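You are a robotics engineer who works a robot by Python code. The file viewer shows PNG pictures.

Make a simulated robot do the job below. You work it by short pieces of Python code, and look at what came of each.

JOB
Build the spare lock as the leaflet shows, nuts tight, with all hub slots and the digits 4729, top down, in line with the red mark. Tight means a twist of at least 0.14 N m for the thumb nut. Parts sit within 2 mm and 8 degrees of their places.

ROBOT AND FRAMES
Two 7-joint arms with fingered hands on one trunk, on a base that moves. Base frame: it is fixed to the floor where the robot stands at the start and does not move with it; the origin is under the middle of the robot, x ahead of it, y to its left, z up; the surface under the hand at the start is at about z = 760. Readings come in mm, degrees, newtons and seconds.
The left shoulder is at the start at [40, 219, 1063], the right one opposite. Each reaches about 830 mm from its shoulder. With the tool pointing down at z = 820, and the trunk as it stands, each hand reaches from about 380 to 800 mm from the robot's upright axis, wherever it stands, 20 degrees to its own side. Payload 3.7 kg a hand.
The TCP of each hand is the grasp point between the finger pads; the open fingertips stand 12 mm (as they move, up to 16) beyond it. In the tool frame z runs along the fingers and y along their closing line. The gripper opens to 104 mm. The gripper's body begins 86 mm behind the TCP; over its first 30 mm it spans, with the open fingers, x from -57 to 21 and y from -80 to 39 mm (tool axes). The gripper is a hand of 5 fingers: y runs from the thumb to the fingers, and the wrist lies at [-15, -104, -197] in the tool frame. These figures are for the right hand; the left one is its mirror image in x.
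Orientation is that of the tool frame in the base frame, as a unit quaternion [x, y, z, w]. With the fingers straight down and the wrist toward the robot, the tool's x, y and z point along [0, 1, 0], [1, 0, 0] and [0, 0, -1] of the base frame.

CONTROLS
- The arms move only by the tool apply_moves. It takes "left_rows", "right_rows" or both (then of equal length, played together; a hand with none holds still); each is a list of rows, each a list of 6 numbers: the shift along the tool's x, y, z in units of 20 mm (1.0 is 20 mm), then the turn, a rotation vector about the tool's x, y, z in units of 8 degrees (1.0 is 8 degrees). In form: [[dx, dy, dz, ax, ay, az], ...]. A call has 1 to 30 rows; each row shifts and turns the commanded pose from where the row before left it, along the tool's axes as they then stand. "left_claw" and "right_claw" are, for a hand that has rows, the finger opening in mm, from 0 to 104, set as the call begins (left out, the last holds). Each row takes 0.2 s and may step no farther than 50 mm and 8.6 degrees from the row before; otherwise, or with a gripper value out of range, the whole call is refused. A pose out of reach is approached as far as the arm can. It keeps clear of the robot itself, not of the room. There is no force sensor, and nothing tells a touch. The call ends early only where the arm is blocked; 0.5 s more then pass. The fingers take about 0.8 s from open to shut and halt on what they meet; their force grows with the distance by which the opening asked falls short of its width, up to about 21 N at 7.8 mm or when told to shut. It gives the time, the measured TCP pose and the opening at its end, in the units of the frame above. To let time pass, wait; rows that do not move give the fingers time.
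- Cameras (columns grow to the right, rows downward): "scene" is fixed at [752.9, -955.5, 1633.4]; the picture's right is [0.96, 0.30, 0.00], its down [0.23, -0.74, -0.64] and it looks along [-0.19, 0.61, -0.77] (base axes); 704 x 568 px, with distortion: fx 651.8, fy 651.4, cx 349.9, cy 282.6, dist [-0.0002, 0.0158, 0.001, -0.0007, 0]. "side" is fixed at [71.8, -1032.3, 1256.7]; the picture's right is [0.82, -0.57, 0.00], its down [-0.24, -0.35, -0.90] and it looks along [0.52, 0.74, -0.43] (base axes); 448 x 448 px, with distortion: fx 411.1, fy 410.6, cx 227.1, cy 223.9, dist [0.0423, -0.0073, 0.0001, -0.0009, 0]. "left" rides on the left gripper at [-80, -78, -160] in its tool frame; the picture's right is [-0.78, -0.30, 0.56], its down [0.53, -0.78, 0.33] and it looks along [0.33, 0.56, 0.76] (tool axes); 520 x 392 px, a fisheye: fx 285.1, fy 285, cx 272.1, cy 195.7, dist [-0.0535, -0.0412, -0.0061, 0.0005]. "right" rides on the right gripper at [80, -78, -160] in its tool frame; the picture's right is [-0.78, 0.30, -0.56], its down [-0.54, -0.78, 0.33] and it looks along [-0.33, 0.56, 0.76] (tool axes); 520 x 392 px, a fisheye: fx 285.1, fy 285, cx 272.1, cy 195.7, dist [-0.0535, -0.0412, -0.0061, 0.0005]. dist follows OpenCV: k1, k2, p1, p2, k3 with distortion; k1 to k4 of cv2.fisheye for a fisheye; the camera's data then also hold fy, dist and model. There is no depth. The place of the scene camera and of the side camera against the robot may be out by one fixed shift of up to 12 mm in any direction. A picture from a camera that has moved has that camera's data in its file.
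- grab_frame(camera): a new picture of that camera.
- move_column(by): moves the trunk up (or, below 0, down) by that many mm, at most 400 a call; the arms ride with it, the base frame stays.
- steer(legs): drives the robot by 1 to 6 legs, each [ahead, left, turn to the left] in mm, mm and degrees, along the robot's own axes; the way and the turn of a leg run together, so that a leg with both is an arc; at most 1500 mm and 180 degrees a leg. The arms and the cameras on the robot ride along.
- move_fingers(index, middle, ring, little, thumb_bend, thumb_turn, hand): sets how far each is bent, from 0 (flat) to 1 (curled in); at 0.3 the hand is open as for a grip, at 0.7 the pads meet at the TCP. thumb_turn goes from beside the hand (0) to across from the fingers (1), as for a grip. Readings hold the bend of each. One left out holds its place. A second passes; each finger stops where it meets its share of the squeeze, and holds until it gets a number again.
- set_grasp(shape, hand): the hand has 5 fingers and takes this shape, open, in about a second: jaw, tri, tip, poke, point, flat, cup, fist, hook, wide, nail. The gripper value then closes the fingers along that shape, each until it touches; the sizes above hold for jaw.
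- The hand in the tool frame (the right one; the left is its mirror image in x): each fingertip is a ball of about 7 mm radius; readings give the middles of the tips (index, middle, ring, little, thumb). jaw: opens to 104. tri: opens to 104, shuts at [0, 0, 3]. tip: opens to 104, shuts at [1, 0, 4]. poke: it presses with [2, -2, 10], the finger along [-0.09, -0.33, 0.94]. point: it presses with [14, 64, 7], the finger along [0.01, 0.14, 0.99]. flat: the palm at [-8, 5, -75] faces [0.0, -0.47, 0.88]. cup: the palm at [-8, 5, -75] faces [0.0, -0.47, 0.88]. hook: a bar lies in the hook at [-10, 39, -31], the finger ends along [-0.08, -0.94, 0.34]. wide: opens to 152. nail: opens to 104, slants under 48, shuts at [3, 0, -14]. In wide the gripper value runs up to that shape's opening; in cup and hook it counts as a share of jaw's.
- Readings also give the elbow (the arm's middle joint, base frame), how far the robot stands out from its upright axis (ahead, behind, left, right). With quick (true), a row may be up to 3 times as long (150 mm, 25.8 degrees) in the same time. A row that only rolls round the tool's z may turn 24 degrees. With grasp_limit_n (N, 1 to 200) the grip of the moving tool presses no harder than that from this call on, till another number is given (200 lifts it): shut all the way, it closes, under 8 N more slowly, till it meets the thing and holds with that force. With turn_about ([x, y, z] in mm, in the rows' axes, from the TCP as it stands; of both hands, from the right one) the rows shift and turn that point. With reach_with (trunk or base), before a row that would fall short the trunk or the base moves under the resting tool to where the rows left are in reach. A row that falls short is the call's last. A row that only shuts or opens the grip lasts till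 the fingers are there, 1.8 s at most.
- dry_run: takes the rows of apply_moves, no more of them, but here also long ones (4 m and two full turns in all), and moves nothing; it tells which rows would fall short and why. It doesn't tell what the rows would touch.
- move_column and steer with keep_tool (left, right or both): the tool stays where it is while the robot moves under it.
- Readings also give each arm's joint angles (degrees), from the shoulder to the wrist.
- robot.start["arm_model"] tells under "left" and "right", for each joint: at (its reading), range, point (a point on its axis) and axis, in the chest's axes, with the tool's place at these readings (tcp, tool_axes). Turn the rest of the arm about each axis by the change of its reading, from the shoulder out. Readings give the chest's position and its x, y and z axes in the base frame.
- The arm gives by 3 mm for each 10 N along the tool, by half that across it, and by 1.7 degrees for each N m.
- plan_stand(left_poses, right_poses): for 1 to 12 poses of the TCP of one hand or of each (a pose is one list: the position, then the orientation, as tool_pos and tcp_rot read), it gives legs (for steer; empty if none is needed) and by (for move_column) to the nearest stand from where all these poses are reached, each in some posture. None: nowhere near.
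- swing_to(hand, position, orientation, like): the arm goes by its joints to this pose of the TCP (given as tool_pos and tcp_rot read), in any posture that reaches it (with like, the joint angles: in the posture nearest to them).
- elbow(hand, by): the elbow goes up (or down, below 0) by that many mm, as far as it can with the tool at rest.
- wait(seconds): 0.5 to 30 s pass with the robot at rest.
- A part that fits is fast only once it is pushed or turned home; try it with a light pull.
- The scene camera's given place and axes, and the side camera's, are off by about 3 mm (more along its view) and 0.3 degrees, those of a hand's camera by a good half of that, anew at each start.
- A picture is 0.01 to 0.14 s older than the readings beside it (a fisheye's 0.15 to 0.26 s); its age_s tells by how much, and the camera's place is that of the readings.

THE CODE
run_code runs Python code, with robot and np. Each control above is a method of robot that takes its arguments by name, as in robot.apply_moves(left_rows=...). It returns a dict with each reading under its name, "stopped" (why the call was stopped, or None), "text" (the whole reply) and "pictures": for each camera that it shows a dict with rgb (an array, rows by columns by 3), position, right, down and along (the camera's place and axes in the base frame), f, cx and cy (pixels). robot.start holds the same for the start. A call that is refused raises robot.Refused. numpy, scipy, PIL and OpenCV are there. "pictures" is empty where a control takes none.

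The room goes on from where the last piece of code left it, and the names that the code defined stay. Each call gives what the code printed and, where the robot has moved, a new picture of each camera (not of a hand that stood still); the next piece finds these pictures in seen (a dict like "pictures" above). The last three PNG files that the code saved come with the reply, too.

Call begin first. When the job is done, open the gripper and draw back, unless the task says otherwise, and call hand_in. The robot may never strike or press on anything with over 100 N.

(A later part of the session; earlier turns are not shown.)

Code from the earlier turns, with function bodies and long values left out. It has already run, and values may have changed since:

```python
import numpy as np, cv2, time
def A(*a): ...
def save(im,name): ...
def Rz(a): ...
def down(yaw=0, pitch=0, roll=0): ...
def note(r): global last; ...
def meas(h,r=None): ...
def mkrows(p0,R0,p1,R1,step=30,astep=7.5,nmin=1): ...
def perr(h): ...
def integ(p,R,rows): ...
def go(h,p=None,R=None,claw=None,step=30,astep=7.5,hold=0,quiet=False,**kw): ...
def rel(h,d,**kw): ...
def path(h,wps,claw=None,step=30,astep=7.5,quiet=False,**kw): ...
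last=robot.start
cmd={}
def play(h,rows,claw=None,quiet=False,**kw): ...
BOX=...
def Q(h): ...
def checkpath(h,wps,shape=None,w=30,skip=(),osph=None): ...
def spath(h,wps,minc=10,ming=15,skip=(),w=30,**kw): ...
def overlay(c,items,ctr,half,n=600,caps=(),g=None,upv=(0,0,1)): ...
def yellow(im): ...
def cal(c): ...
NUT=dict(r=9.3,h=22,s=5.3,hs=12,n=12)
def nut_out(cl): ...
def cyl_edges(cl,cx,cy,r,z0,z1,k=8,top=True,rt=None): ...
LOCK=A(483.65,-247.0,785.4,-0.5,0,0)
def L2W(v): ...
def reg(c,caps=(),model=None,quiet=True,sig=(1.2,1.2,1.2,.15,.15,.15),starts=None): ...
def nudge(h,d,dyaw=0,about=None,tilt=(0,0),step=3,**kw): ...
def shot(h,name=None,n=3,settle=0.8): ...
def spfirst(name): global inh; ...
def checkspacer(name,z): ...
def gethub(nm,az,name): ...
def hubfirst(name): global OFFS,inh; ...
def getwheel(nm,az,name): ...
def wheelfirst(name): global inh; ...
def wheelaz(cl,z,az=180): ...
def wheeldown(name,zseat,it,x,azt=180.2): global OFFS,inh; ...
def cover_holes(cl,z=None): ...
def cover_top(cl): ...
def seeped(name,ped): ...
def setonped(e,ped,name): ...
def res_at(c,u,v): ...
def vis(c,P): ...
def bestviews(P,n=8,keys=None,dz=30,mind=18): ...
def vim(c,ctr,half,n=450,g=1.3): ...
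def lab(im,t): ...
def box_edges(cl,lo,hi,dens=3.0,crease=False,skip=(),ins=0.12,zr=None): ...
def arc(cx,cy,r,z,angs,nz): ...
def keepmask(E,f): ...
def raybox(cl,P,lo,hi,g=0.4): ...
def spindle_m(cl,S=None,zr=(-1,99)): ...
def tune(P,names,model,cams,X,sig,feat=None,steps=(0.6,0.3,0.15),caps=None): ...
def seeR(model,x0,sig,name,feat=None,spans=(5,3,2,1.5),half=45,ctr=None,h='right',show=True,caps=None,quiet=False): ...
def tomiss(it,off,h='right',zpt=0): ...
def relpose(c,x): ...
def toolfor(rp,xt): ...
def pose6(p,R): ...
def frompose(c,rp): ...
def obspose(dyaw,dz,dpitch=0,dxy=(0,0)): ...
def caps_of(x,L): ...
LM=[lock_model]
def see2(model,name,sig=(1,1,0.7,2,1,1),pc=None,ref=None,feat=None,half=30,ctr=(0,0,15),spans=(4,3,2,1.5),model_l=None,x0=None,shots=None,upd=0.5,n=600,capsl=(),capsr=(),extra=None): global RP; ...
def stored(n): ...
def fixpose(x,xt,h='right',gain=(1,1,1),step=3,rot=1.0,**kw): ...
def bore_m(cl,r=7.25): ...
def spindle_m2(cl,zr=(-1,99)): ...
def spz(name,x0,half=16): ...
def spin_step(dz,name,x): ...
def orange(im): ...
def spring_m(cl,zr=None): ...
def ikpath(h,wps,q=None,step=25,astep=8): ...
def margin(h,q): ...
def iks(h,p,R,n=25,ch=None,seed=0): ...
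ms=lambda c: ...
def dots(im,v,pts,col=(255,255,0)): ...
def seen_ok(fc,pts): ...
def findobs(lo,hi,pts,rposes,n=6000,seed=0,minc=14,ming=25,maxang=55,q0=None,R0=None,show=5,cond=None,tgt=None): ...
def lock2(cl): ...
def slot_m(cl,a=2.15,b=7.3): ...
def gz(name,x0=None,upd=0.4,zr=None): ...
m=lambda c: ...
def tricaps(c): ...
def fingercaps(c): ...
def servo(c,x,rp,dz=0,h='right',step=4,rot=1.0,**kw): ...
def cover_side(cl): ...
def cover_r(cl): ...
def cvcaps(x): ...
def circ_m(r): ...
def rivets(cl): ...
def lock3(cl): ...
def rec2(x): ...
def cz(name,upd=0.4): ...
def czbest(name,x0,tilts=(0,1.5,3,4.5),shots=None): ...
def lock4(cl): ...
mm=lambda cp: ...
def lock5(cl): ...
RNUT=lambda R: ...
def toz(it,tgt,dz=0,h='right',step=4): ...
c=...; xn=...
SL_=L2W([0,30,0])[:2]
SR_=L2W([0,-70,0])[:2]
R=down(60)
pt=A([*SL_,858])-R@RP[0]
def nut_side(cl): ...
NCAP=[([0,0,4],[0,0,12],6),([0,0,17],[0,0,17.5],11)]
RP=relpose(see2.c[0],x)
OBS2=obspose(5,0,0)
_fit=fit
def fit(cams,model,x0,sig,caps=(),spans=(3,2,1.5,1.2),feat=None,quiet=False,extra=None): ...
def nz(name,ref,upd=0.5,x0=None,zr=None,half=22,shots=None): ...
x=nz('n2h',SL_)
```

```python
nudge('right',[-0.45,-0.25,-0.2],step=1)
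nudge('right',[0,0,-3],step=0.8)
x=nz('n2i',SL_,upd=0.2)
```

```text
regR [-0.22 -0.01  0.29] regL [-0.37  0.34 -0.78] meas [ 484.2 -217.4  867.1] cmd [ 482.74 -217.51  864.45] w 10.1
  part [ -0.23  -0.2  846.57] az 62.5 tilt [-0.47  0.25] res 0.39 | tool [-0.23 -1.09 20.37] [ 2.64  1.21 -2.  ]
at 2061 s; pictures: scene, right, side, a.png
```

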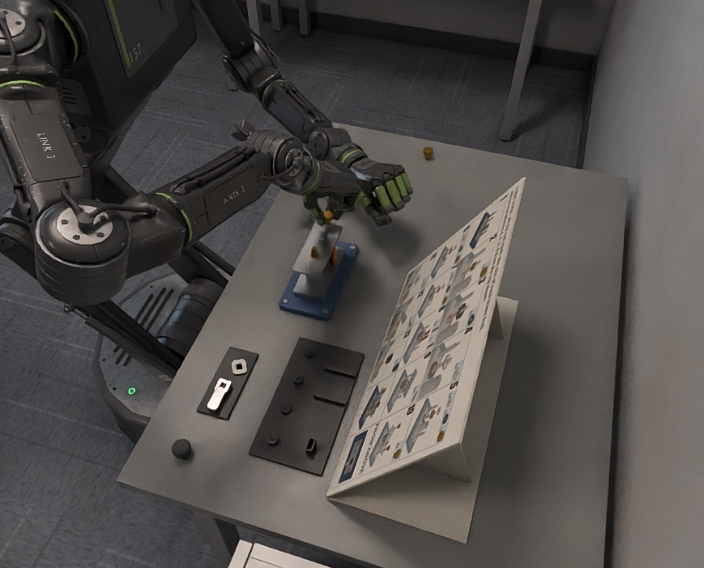

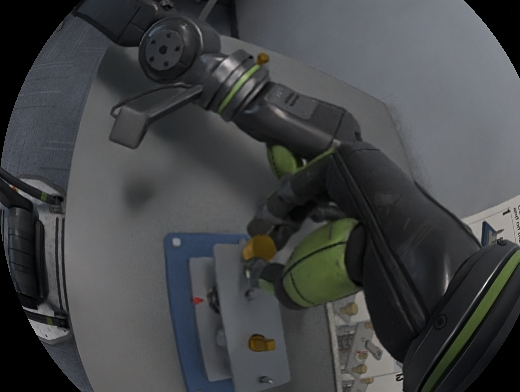

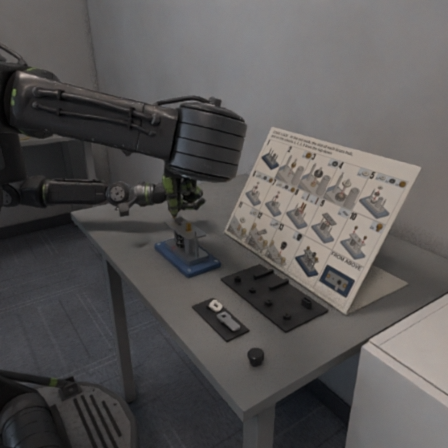

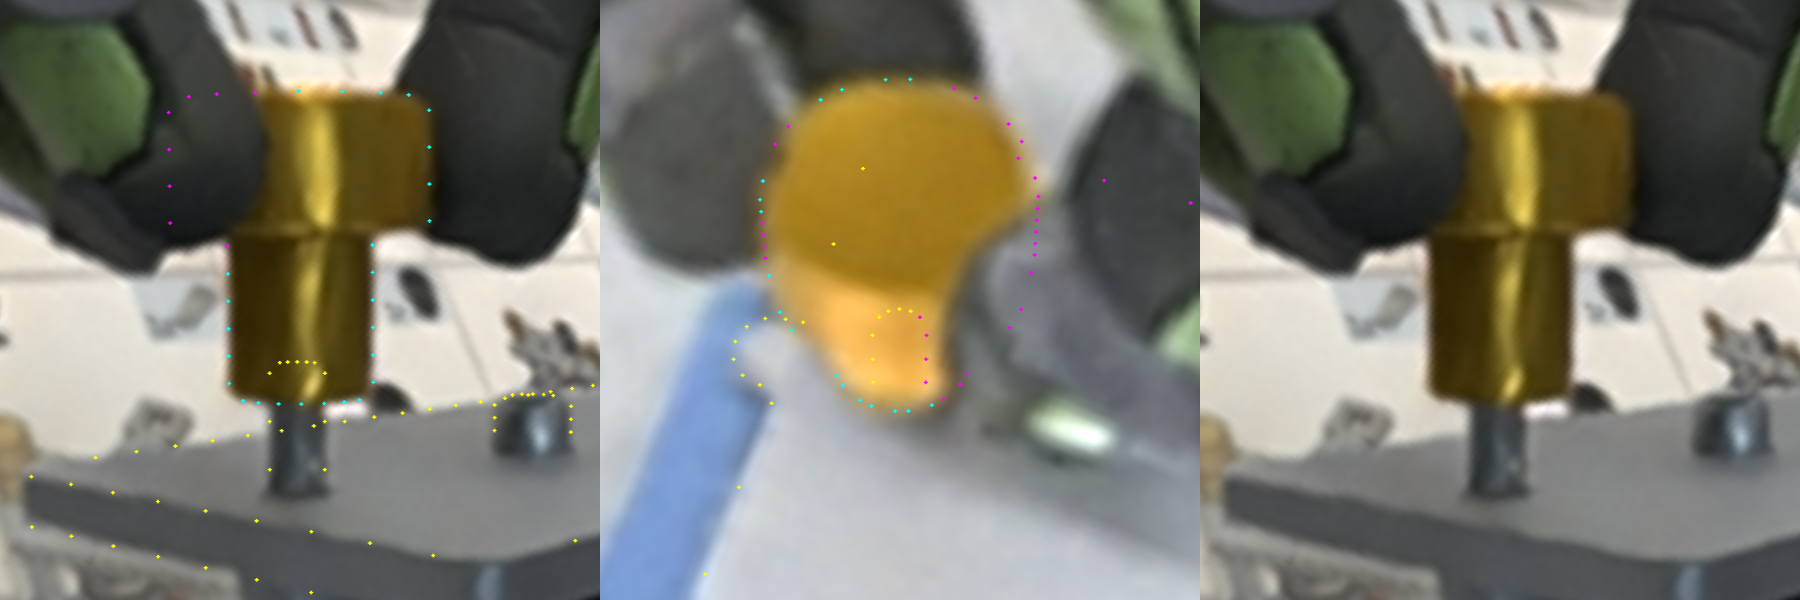

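```python
ims=[]
for i in range(3):
    zp=x[2]
    nudge('right',[0,0,-2],step=0.8)
    x=nz('n2j%d'%i,SL_,upd=0); ims.append(see2.ims[2])
    if x[2]>zp-0.8: break
save(np.hstack(ims),'a.png')
```

```text
regR [ 0.48 -0.91  0.47] regL [-0.41  0.3  -0.75] meas [ 484.1 -218.4  867.1] cmd [ 482.74 -217.51  862.45] w 9.5
  part [ -0.34  -0.16 845.32] az 62.5 tilt [0.22 0.88] res 0.46 | tool [-0.57 -0.94 20.84] [ 2.58  0.92 -1.01]
regR [ 0.66 -0.37 -0.49] regL [-0.38  0.27 -0.77] meas [ 486.  -217.5  862.1] cmd [ 482.74 -217.51  860.45] w 9.4
  part [  0.25  -0.36 842.56] az 62.5 tilt [-0.11  1.05] res 0.43 | tool [ 0.09 -1.15 20.58] [ 2.61  1.32 -1.02]
regR [ 0.61 -0.4  -0.36] regL [-0.37  0.27 -0.78] meas [ 485.8 -217.5  861.9] cmd [ 482.74 -217.51  858.45] w 9.4
  part [  0.14  -0.2  842.5 ] az 62.4 tilt [0.3  0.93] res 0.40 | tool [ 0.19 -0.98 20.35] [ 2.55  1.02 -0.86]
at 2067 s; pictures: scene, right, side, a.png
```

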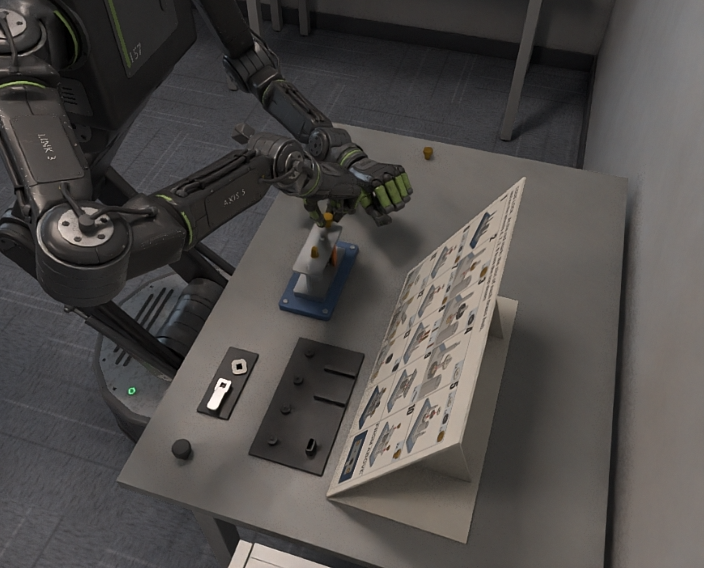

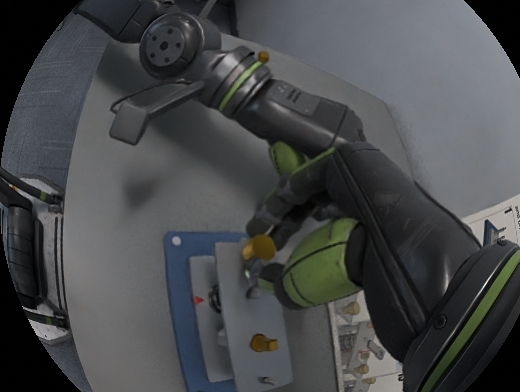

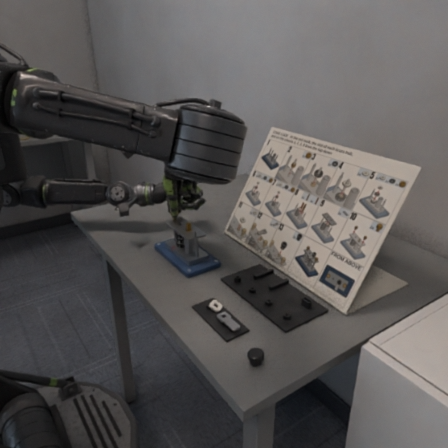

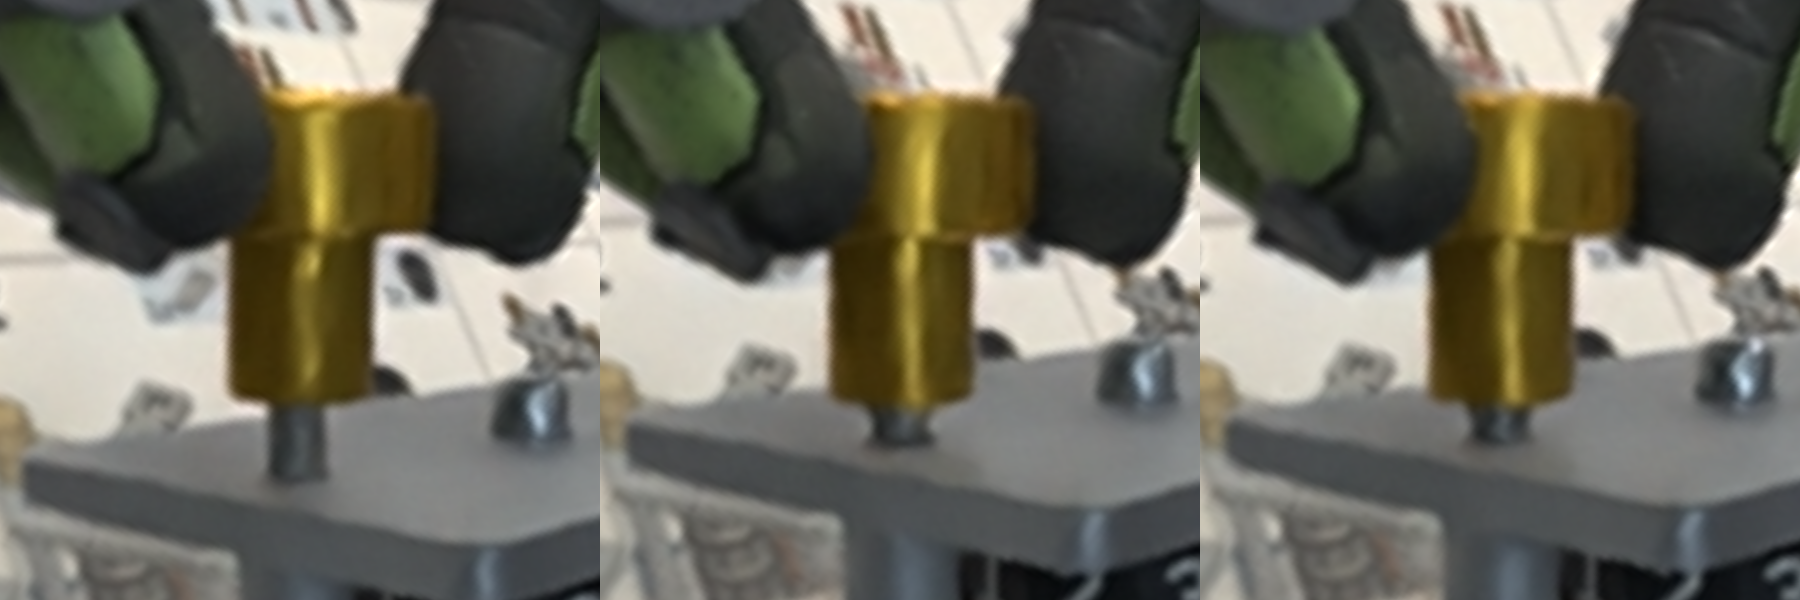

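```python
import inspect
x=nz('n2a',SL_)
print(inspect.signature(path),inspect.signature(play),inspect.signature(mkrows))
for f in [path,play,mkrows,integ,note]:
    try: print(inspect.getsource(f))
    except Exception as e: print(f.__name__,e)
print({k:v for k,v in last.items() if k not in('text','pictures')})
```

```text
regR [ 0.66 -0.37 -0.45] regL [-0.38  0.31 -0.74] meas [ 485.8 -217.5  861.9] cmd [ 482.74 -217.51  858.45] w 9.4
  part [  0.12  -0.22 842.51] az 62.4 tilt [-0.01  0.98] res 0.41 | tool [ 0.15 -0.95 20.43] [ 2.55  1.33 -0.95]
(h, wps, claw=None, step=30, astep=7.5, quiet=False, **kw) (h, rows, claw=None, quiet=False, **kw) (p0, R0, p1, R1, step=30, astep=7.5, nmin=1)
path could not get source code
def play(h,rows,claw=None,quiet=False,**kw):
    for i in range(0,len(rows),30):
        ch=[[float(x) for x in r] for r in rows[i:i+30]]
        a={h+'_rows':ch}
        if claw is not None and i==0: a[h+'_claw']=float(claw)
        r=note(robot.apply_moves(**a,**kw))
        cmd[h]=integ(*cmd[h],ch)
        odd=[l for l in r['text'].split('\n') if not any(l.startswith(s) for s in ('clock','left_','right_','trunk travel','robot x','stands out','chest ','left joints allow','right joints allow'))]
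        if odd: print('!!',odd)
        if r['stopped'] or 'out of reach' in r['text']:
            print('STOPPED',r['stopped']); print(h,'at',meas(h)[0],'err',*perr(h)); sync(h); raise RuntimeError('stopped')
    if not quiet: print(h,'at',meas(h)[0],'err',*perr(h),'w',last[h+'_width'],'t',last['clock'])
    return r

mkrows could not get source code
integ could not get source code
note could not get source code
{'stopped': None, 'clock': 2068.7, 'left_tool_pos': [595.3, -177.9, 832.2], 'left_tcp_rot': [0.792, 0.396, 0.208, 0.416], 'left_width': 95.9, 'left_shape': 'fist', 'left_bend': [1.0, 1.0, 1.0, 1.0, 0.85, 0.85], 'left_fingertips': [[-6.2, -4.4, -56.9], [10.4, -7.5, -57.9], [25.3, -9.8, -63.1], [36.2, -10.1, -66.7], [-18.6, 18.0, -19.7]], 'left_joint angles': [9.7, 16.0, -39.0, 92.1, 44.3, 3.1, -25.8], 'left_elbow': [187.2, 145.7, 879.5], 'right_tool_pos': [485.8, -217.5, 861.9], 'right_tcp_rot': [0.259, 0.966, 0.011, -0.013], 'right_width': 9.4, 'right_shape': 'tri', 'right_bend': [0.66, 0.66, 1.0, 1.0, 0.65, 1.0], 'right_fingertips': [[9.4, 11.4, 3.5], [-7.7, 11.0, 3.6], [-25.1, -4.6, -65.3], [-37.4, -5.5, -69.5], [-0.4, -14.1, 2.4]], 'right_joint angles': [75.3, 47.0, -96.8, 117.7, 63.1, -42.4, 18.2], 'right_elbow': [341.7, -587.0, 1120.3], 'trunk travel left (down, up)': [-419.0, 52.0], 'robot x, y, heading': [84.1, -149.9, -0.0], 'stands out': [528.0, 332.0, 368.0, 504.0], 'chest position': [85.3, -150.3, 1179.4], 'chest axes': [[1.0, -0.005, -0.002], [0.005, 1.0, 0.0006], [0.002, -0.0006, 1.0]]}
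at 2069 s; pictures: scene, side, a.png
```

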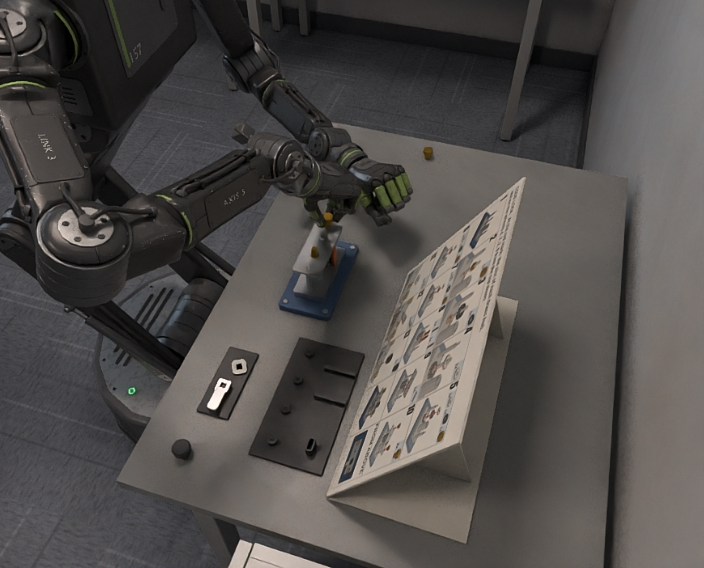

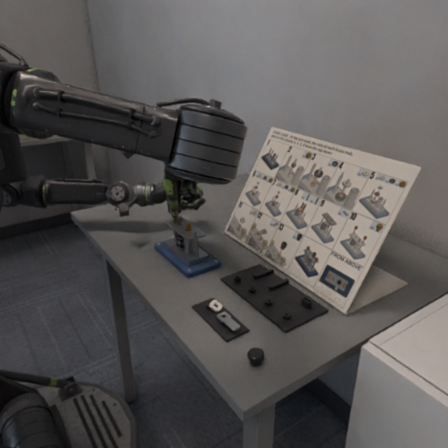

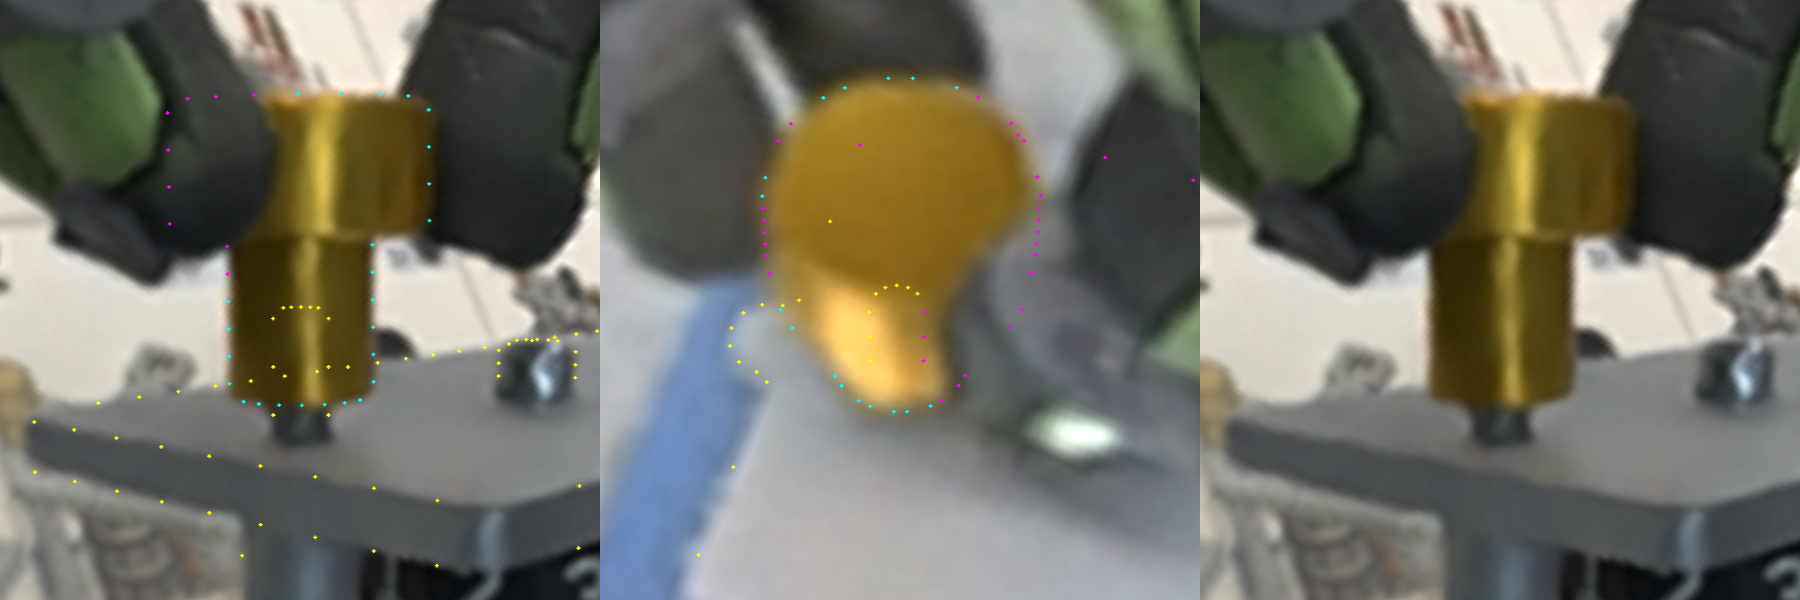

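```python
print(checkpath('right',[(None,down(-55))],skip=('lock',),w=10))
def turn(dy,dz=0,about=None,d=(0,0),astep=7.5,**kw):
    p,R=cmd['right']; ab=RP[0] if about is None else A(about); o=p+R@ab
    n=int(np.ceil(abs(dy)/astep)) or 1; rows=[]; p0,R0=p,R
    for i in range(1,n+1):
        R1=Rz(dy*i/n)@R; p1=o+A(d[0],d[1],dz)*i/n-R1@ab
        rows+=list(mkrows(p0,R0,p1,R1,30,8.4)); p0,R0=p1,R1
    return play('right',rows,quiet=True,**kw)
turn(-40,dz=-0.2)
x=nz('n2b',SL_)
```

```text
clear 70 blue, gap 30; every row is in reach
regR [-0.59  0.39 -0.38] regL [-0.36  0.28 -0.74] meas [ 484.3 -216.4  862.2] cmd [ 482.75 -218.13  858.25] w 9.9
  part [  0.63  -0.59 842.3 ] az 22.5 tilt [1.34 0.94] res 0.33 | tool [-0.54 -0.85 20.36] [ 2.55  0.87 -0.37]
at 2072 s; pictures: scene, right, side, a.png
```

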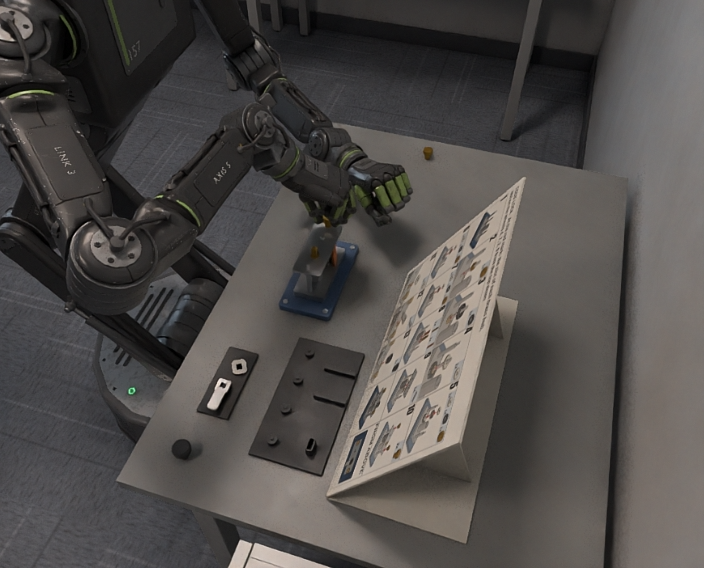

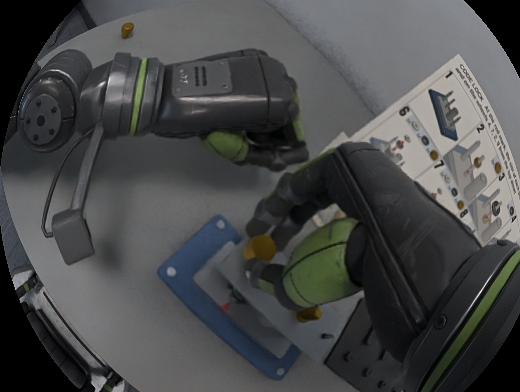

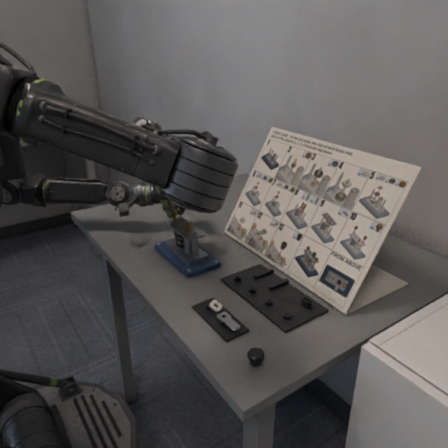

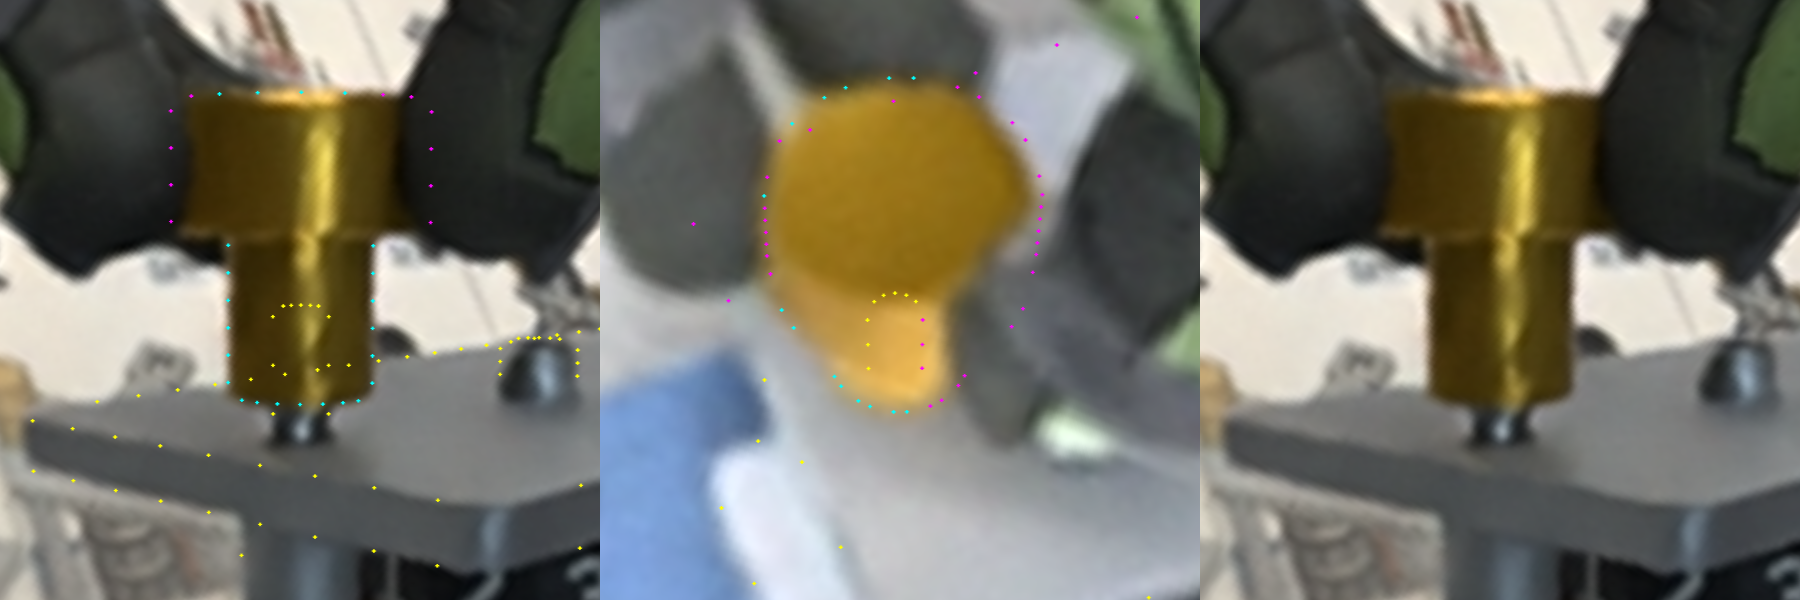

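```python
turn(-38,dz=-0.2)
x=nz('n2c',SL_); i1=see2.ims
turn(-37,dz=-0.2)
x=nz('n2d',SL_)
save(np.hstack([i1[2],see2.ims[2],see2.ims[1]]),'a.png')
```

```text
regR [-2.05  0.98 -1.25] regL [-1.37  0.75 -2.03] meas [ 482.5 -216.9  861.8] cmd [ 482.55 -218.52  858.05] w 9.9
  part [  0.89  -0.89 842.2 ] az 344.4 tilt [0.68 0.59] res 0.44 | tool [-0.17  0.03 21.14] [ 2.49  1.49 -1.07]
regR [-0.54  0.43  0.2 ] regL [-1.31  0.75 -2.07] meas [ 482.4 -218.5  861.5] cmd [ 482.31 -218.43  857.85] w 9.9
  part [  0.19  -0.33 842.46] az 307.4 tilt [-1.62 -1.44] res 0.54 | tool [ 0.53 -0.76 19.93] [ 2.57 -1.06 -1.21]
at 2077 s; pictures: scene, right, side, a.png
```

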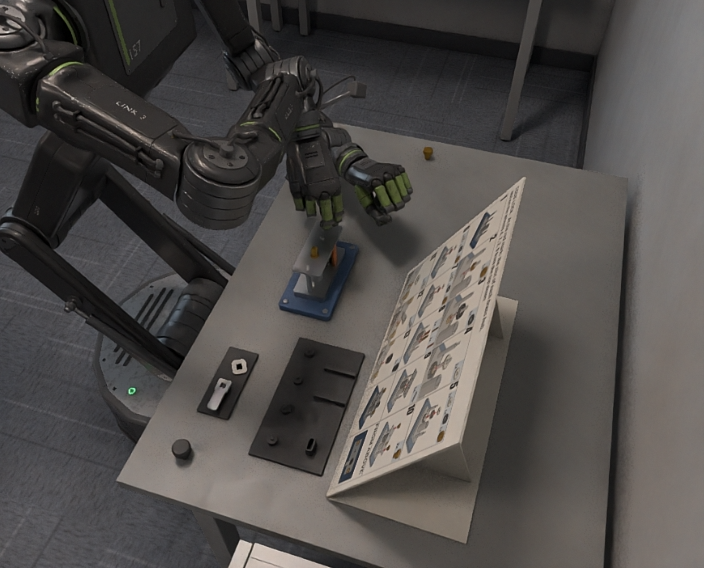

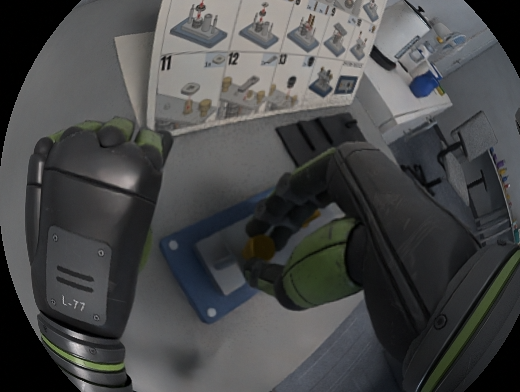

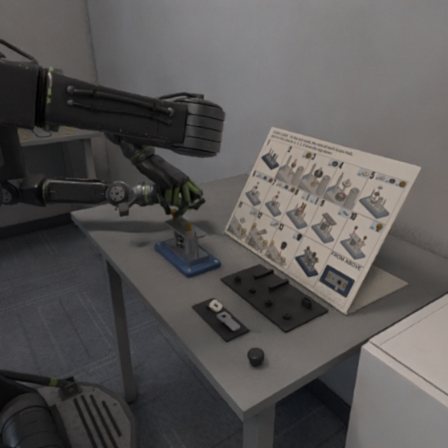

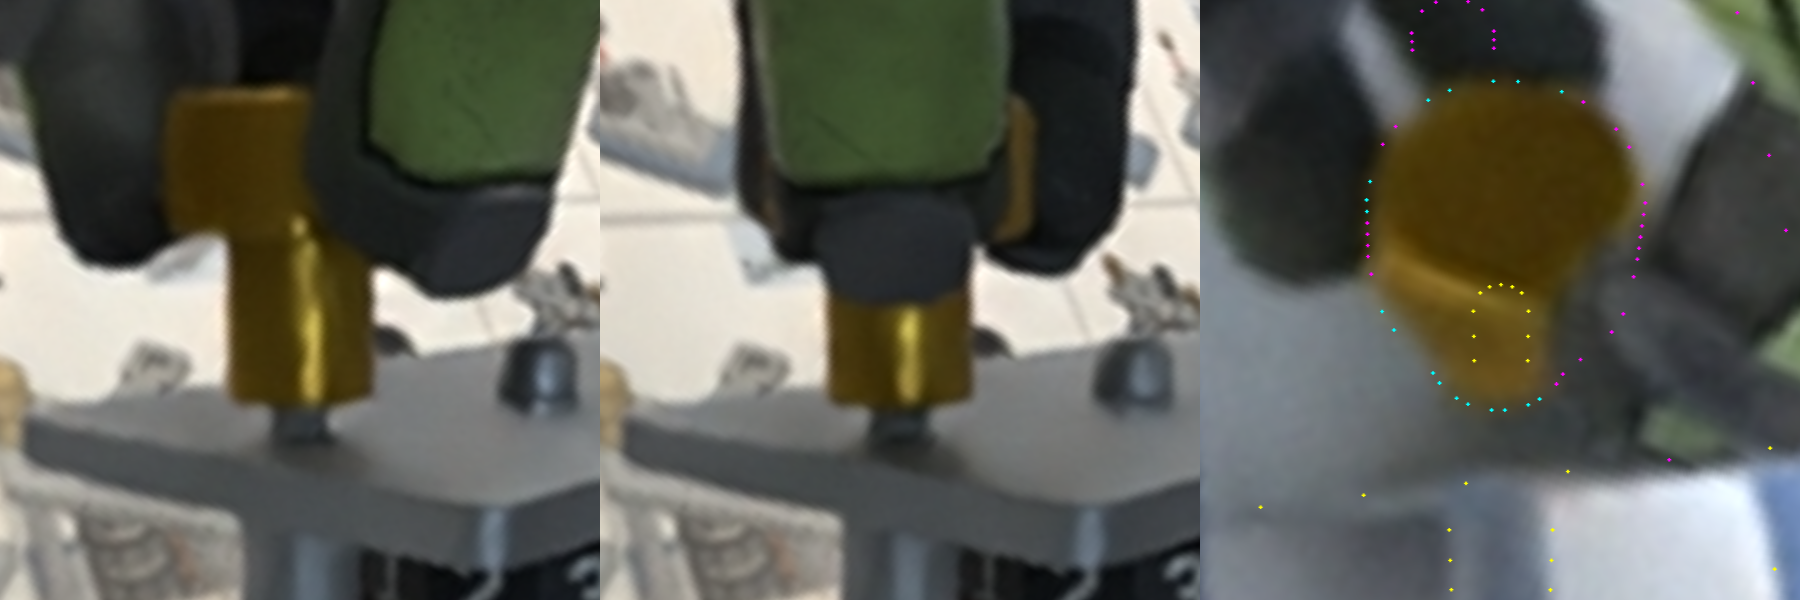

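```python
def nutL(ref,name=None,z0=842,half=16,n=500,zc=None):
    cl=cal(shot('left',name,n=3,settle=0.6))
    cr={'tool':meas('right'),'tips':A(last['right_fingertips']),'shape':last['right_shape'],'hand':'right'}
    fc=fingercaps(cr); pcs=caps_of(A([ref[0],ref[1],z0,0,0,0]),NCAP)
    cl=reg(cl,caps=fc+pcs,model=LM[0]); cl['caps']=[]
    ml=lambda c:keepmask(nut_side(c),lambda P:P[:,2]<9)
    xx=fit([cl],ml,A([ref[0],ref[1],z0,0,0,0]),(0.15,0.15,1.5,0.01,0.2,0.2),caps=fc,spans=(3,2,1.5,1.2),quiet=True)
    im=overlay(cl,[],A(ref[0],ref[1],846 if zc is None else zc),half,n); nutL.im=im; nutL.c=cl
    nutL.ov=overlay(cl,[(nut_side,xx),(LM[0],LOCK,(255,255,0))],A(ref[0],ref[1],846 if zc is None else zc),half,n,caps=fc)
    return xx
print(checkpath('right',[(None,down(20)),(None,down(100))],skip=('lock',),w=22))
go('right',claw=22,hold=3,quiet=True)
xx=nutL(SL_); print(xx,last['right_width'],meas('right')[0]); i0=nutL.im
turn(77,about=(0,-0.5,20))
xx=nutL(SL_); print(xx,meas('right')[0]); save(np.hstack([i0,nutL.im,nutL.ov]),'a.png')
```

```text
clear 70 blue, gap 25; every row is in reach
[ 483.89 -217.02  842.33   -0.     -0.      0.  ] 22.6 [ 482.5 -218.5  861.4]
[ 483.9  -217.01  842.38   -0.     -0.      0.  ] [ 484.6 -218.8  862. ]
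at 2083 s; pictures: scene, right, side, a.png
```

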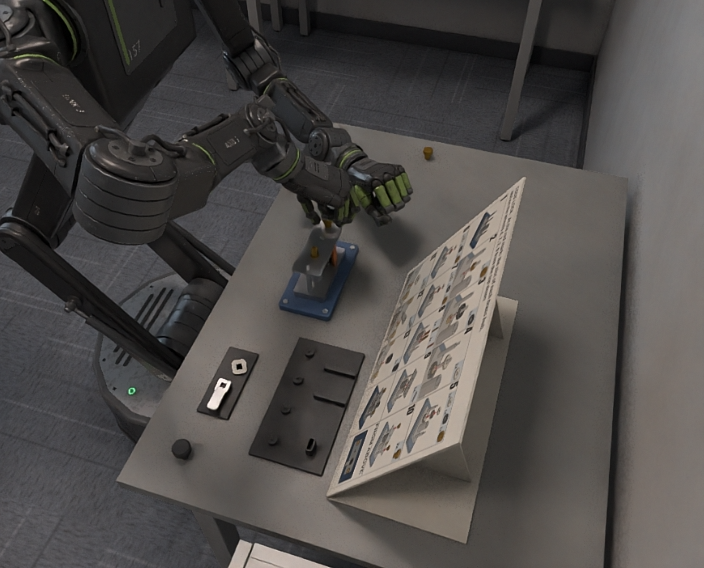

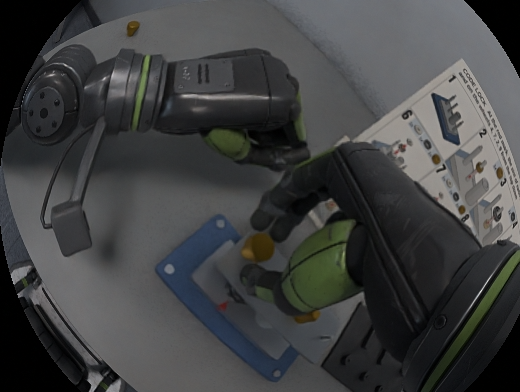

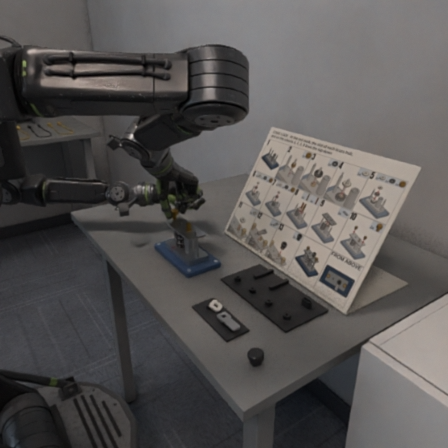

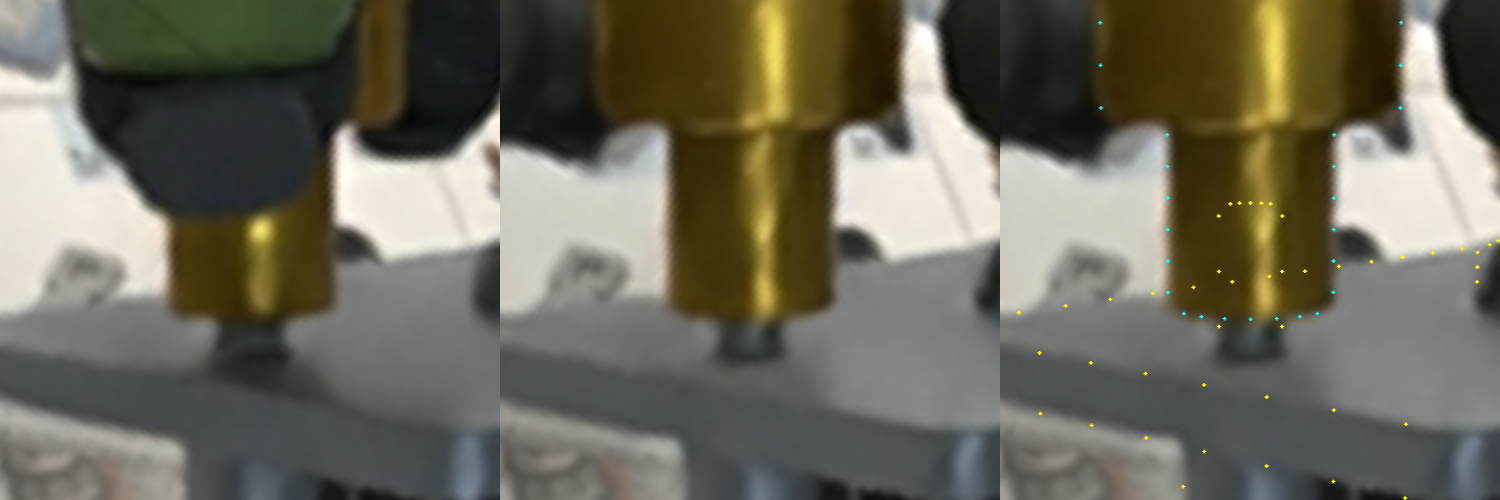

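```python
def yawof(h='right'):
    R=cmd[h][1]; return np.degrees(np.arctan2(R[1,1],R[0,1]))
print(yawof())
turn(100-yawof(),about=(0,-0.5,20))
x=nz('n2e',SL_,upd=0,x0=A([*SL_,842.35,0,0,0]))
print(Q('right'))
```

```text
22.00130356905384
regR [-0.11  0.31 -0.03] regL [-0.67  0.61 -1.66] meas [ 484.  -217.4  861.8] cmd [ 483.25 -217.71  857.85] w 22.6
  part [  0.32  -0.28 842.29] az 360.0 tilt [ 0.72 -0.17] res 0.57 | tool [-0.29  0.29 19.5 ] [-99.84   0.52  -2.29]
[  90.1   37.6 -113.8   99.8  122.2  -41.6  -58.8]
at 2087 s; pictures: scene, right, side, a.png
```

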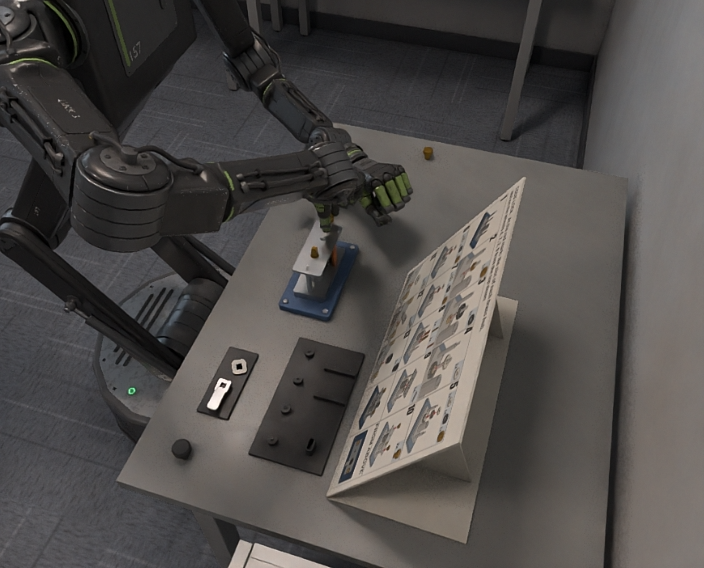

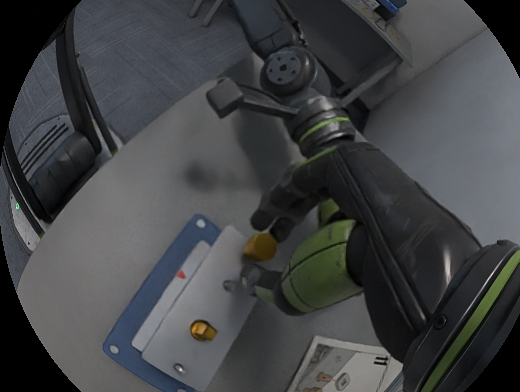

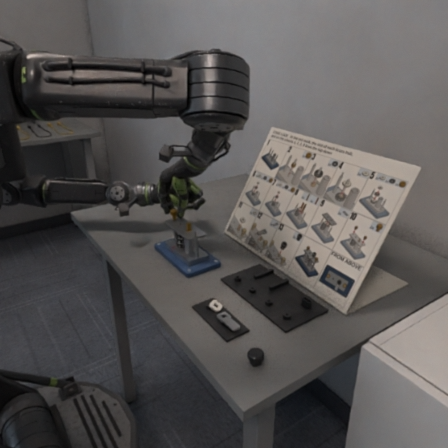

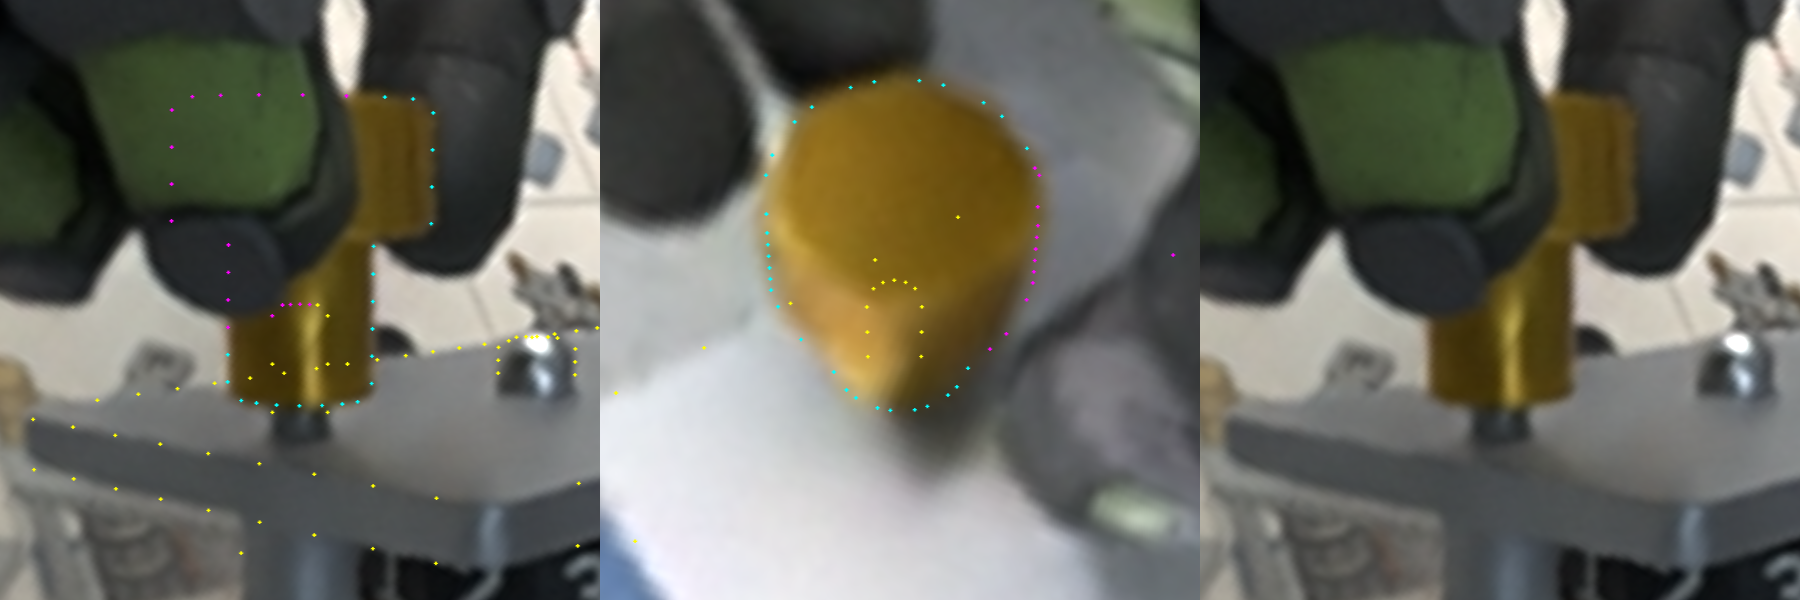

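```python
AB=A(0,-0.5,20)
def stroke(ref,y0,y1,z0,dz=0,F=8,wopen=22,back=True,astep=7.5):
    go('right',claw=0,hold=1,quiet=True,grasp_limit_n=F)
    w0=last['right_width']; t0=A(last['right_fingertips'])[[0,1,4]]
    turn(y1-yawof(),dz=dz,about=AB,astep=astep)
    w1=last['right_width']; e=perr('right'); m=meas('right')[0]
    go('right',claw=wopen,hold=3,quiet=True)
    if back:
        turn(y0-yawof(),about=AB)
    xx=nutL(ref,z0=z0)
    print('w',w0,w1,'meas',m,'err',e,'nut z %.2f'%xx[2],'t',last['clock'])
    return xx[2]
z=842.3; ims=[]
for k in range(2):
    z=stroke(SL_,100,-55,z,dz=-0.3); ims.append(nutL.im)
save(np.hstack(ims+[nutL.ov]),'a.png')
```

```text
w 11.4 9.8 meas [ 485.  -216.7  859.8] err (array([2.69, 1.73, 2.25]), array([-0.54, -0.23, -0.33])) nut z 842.02 t 2101.1
w 14.1 14.1 meas [ 483.  -218.6  861.7] err (array([ 0.69, -0.17,  4.45]), array([-0.28,  0.1 , -0.22])) nut z 841.64 t 2115.0
at 2115 s; pictures: scene, side, a.png
```

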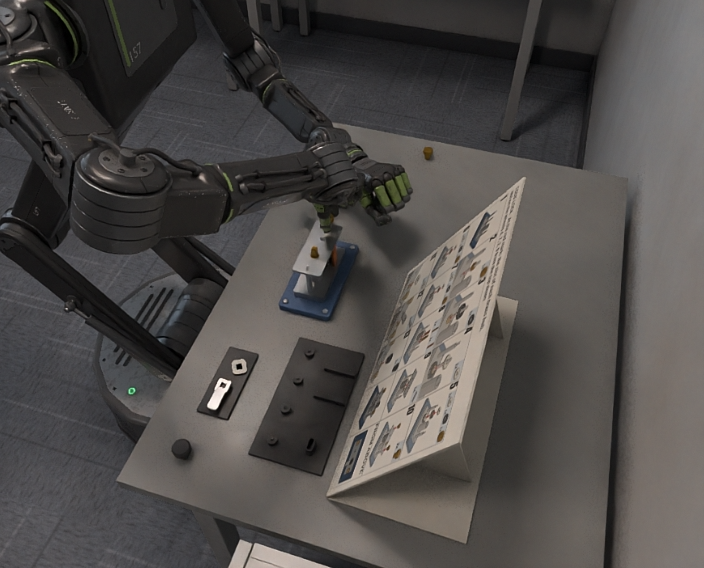

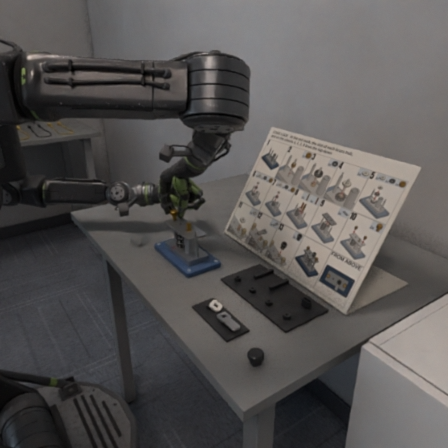

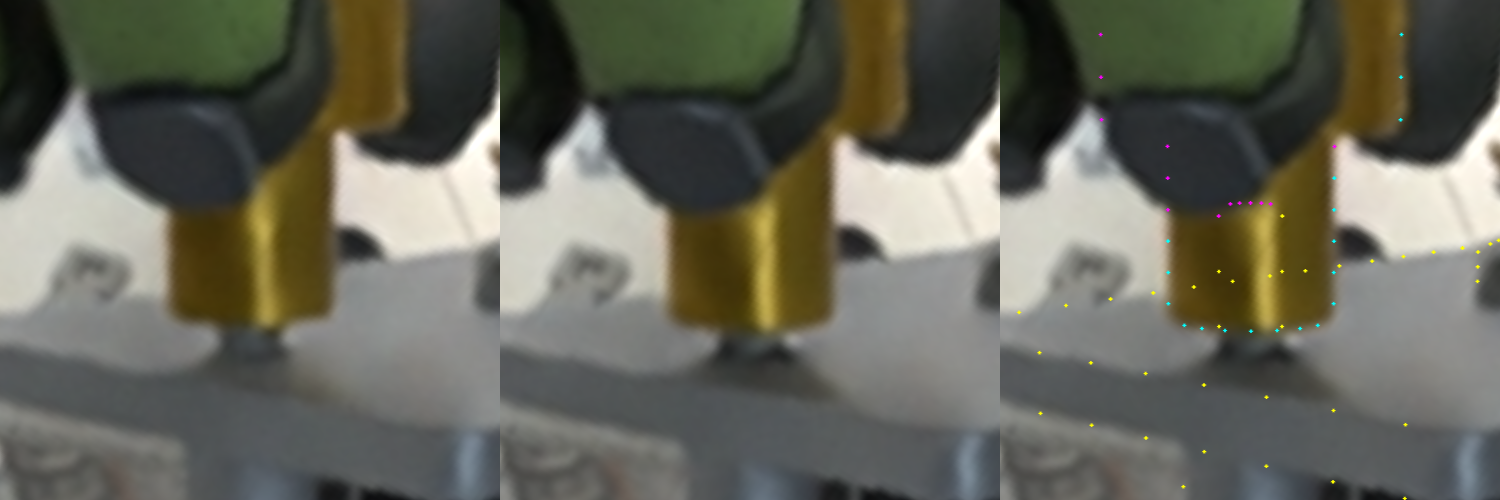

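```python
ims=[]
for k in range(5):
    z=stroke(SL_,100,-55,z,dz=-0.33); ims.append(nutL.im[:,100:400])
save(np.hstack(ims+[nutL.ov[:,100:400]]),'a.png')
```

```text
w 11.2 9.7 meas [ 484.1 -217.6  861.9] err (array([1.79, 0.83, 4.98]), array([-0.1 , -0.09, -0.32])) nut z 841.29 t 2128.5
w 12.4 11.5 meas [ 483.9 -216.1  860.9] err (array([1.59, 2.33, 4.31]), array([-0.07, -0.2 , -0.1 ])) nut z 840.93 t 2142.1
w 11.0 11.0 meas [ 482.5 -217.6  861.3] err (array([0.19, 0.83, 5.04]), array([-0.06,  0.17, -0.21])) nut z 840.79 t 2155.5
w 10.7 12.0 meas [ 484.6 -217.2  860.8] err (array([2.29, 1.23, 4.87]), array([-0.22, -0.12,  0.04])) nut z 840.44 t 2169.0
w 10.0 9.9 meas [ 482.8 -218.1  861.2] err (array([0.49, 0.33, 5.6 ]), array([-0.07,  0.17, -0.1 ])) nut z 840.26 t 2182.3
at 2182 s; pictures: scene, side, a.png
```

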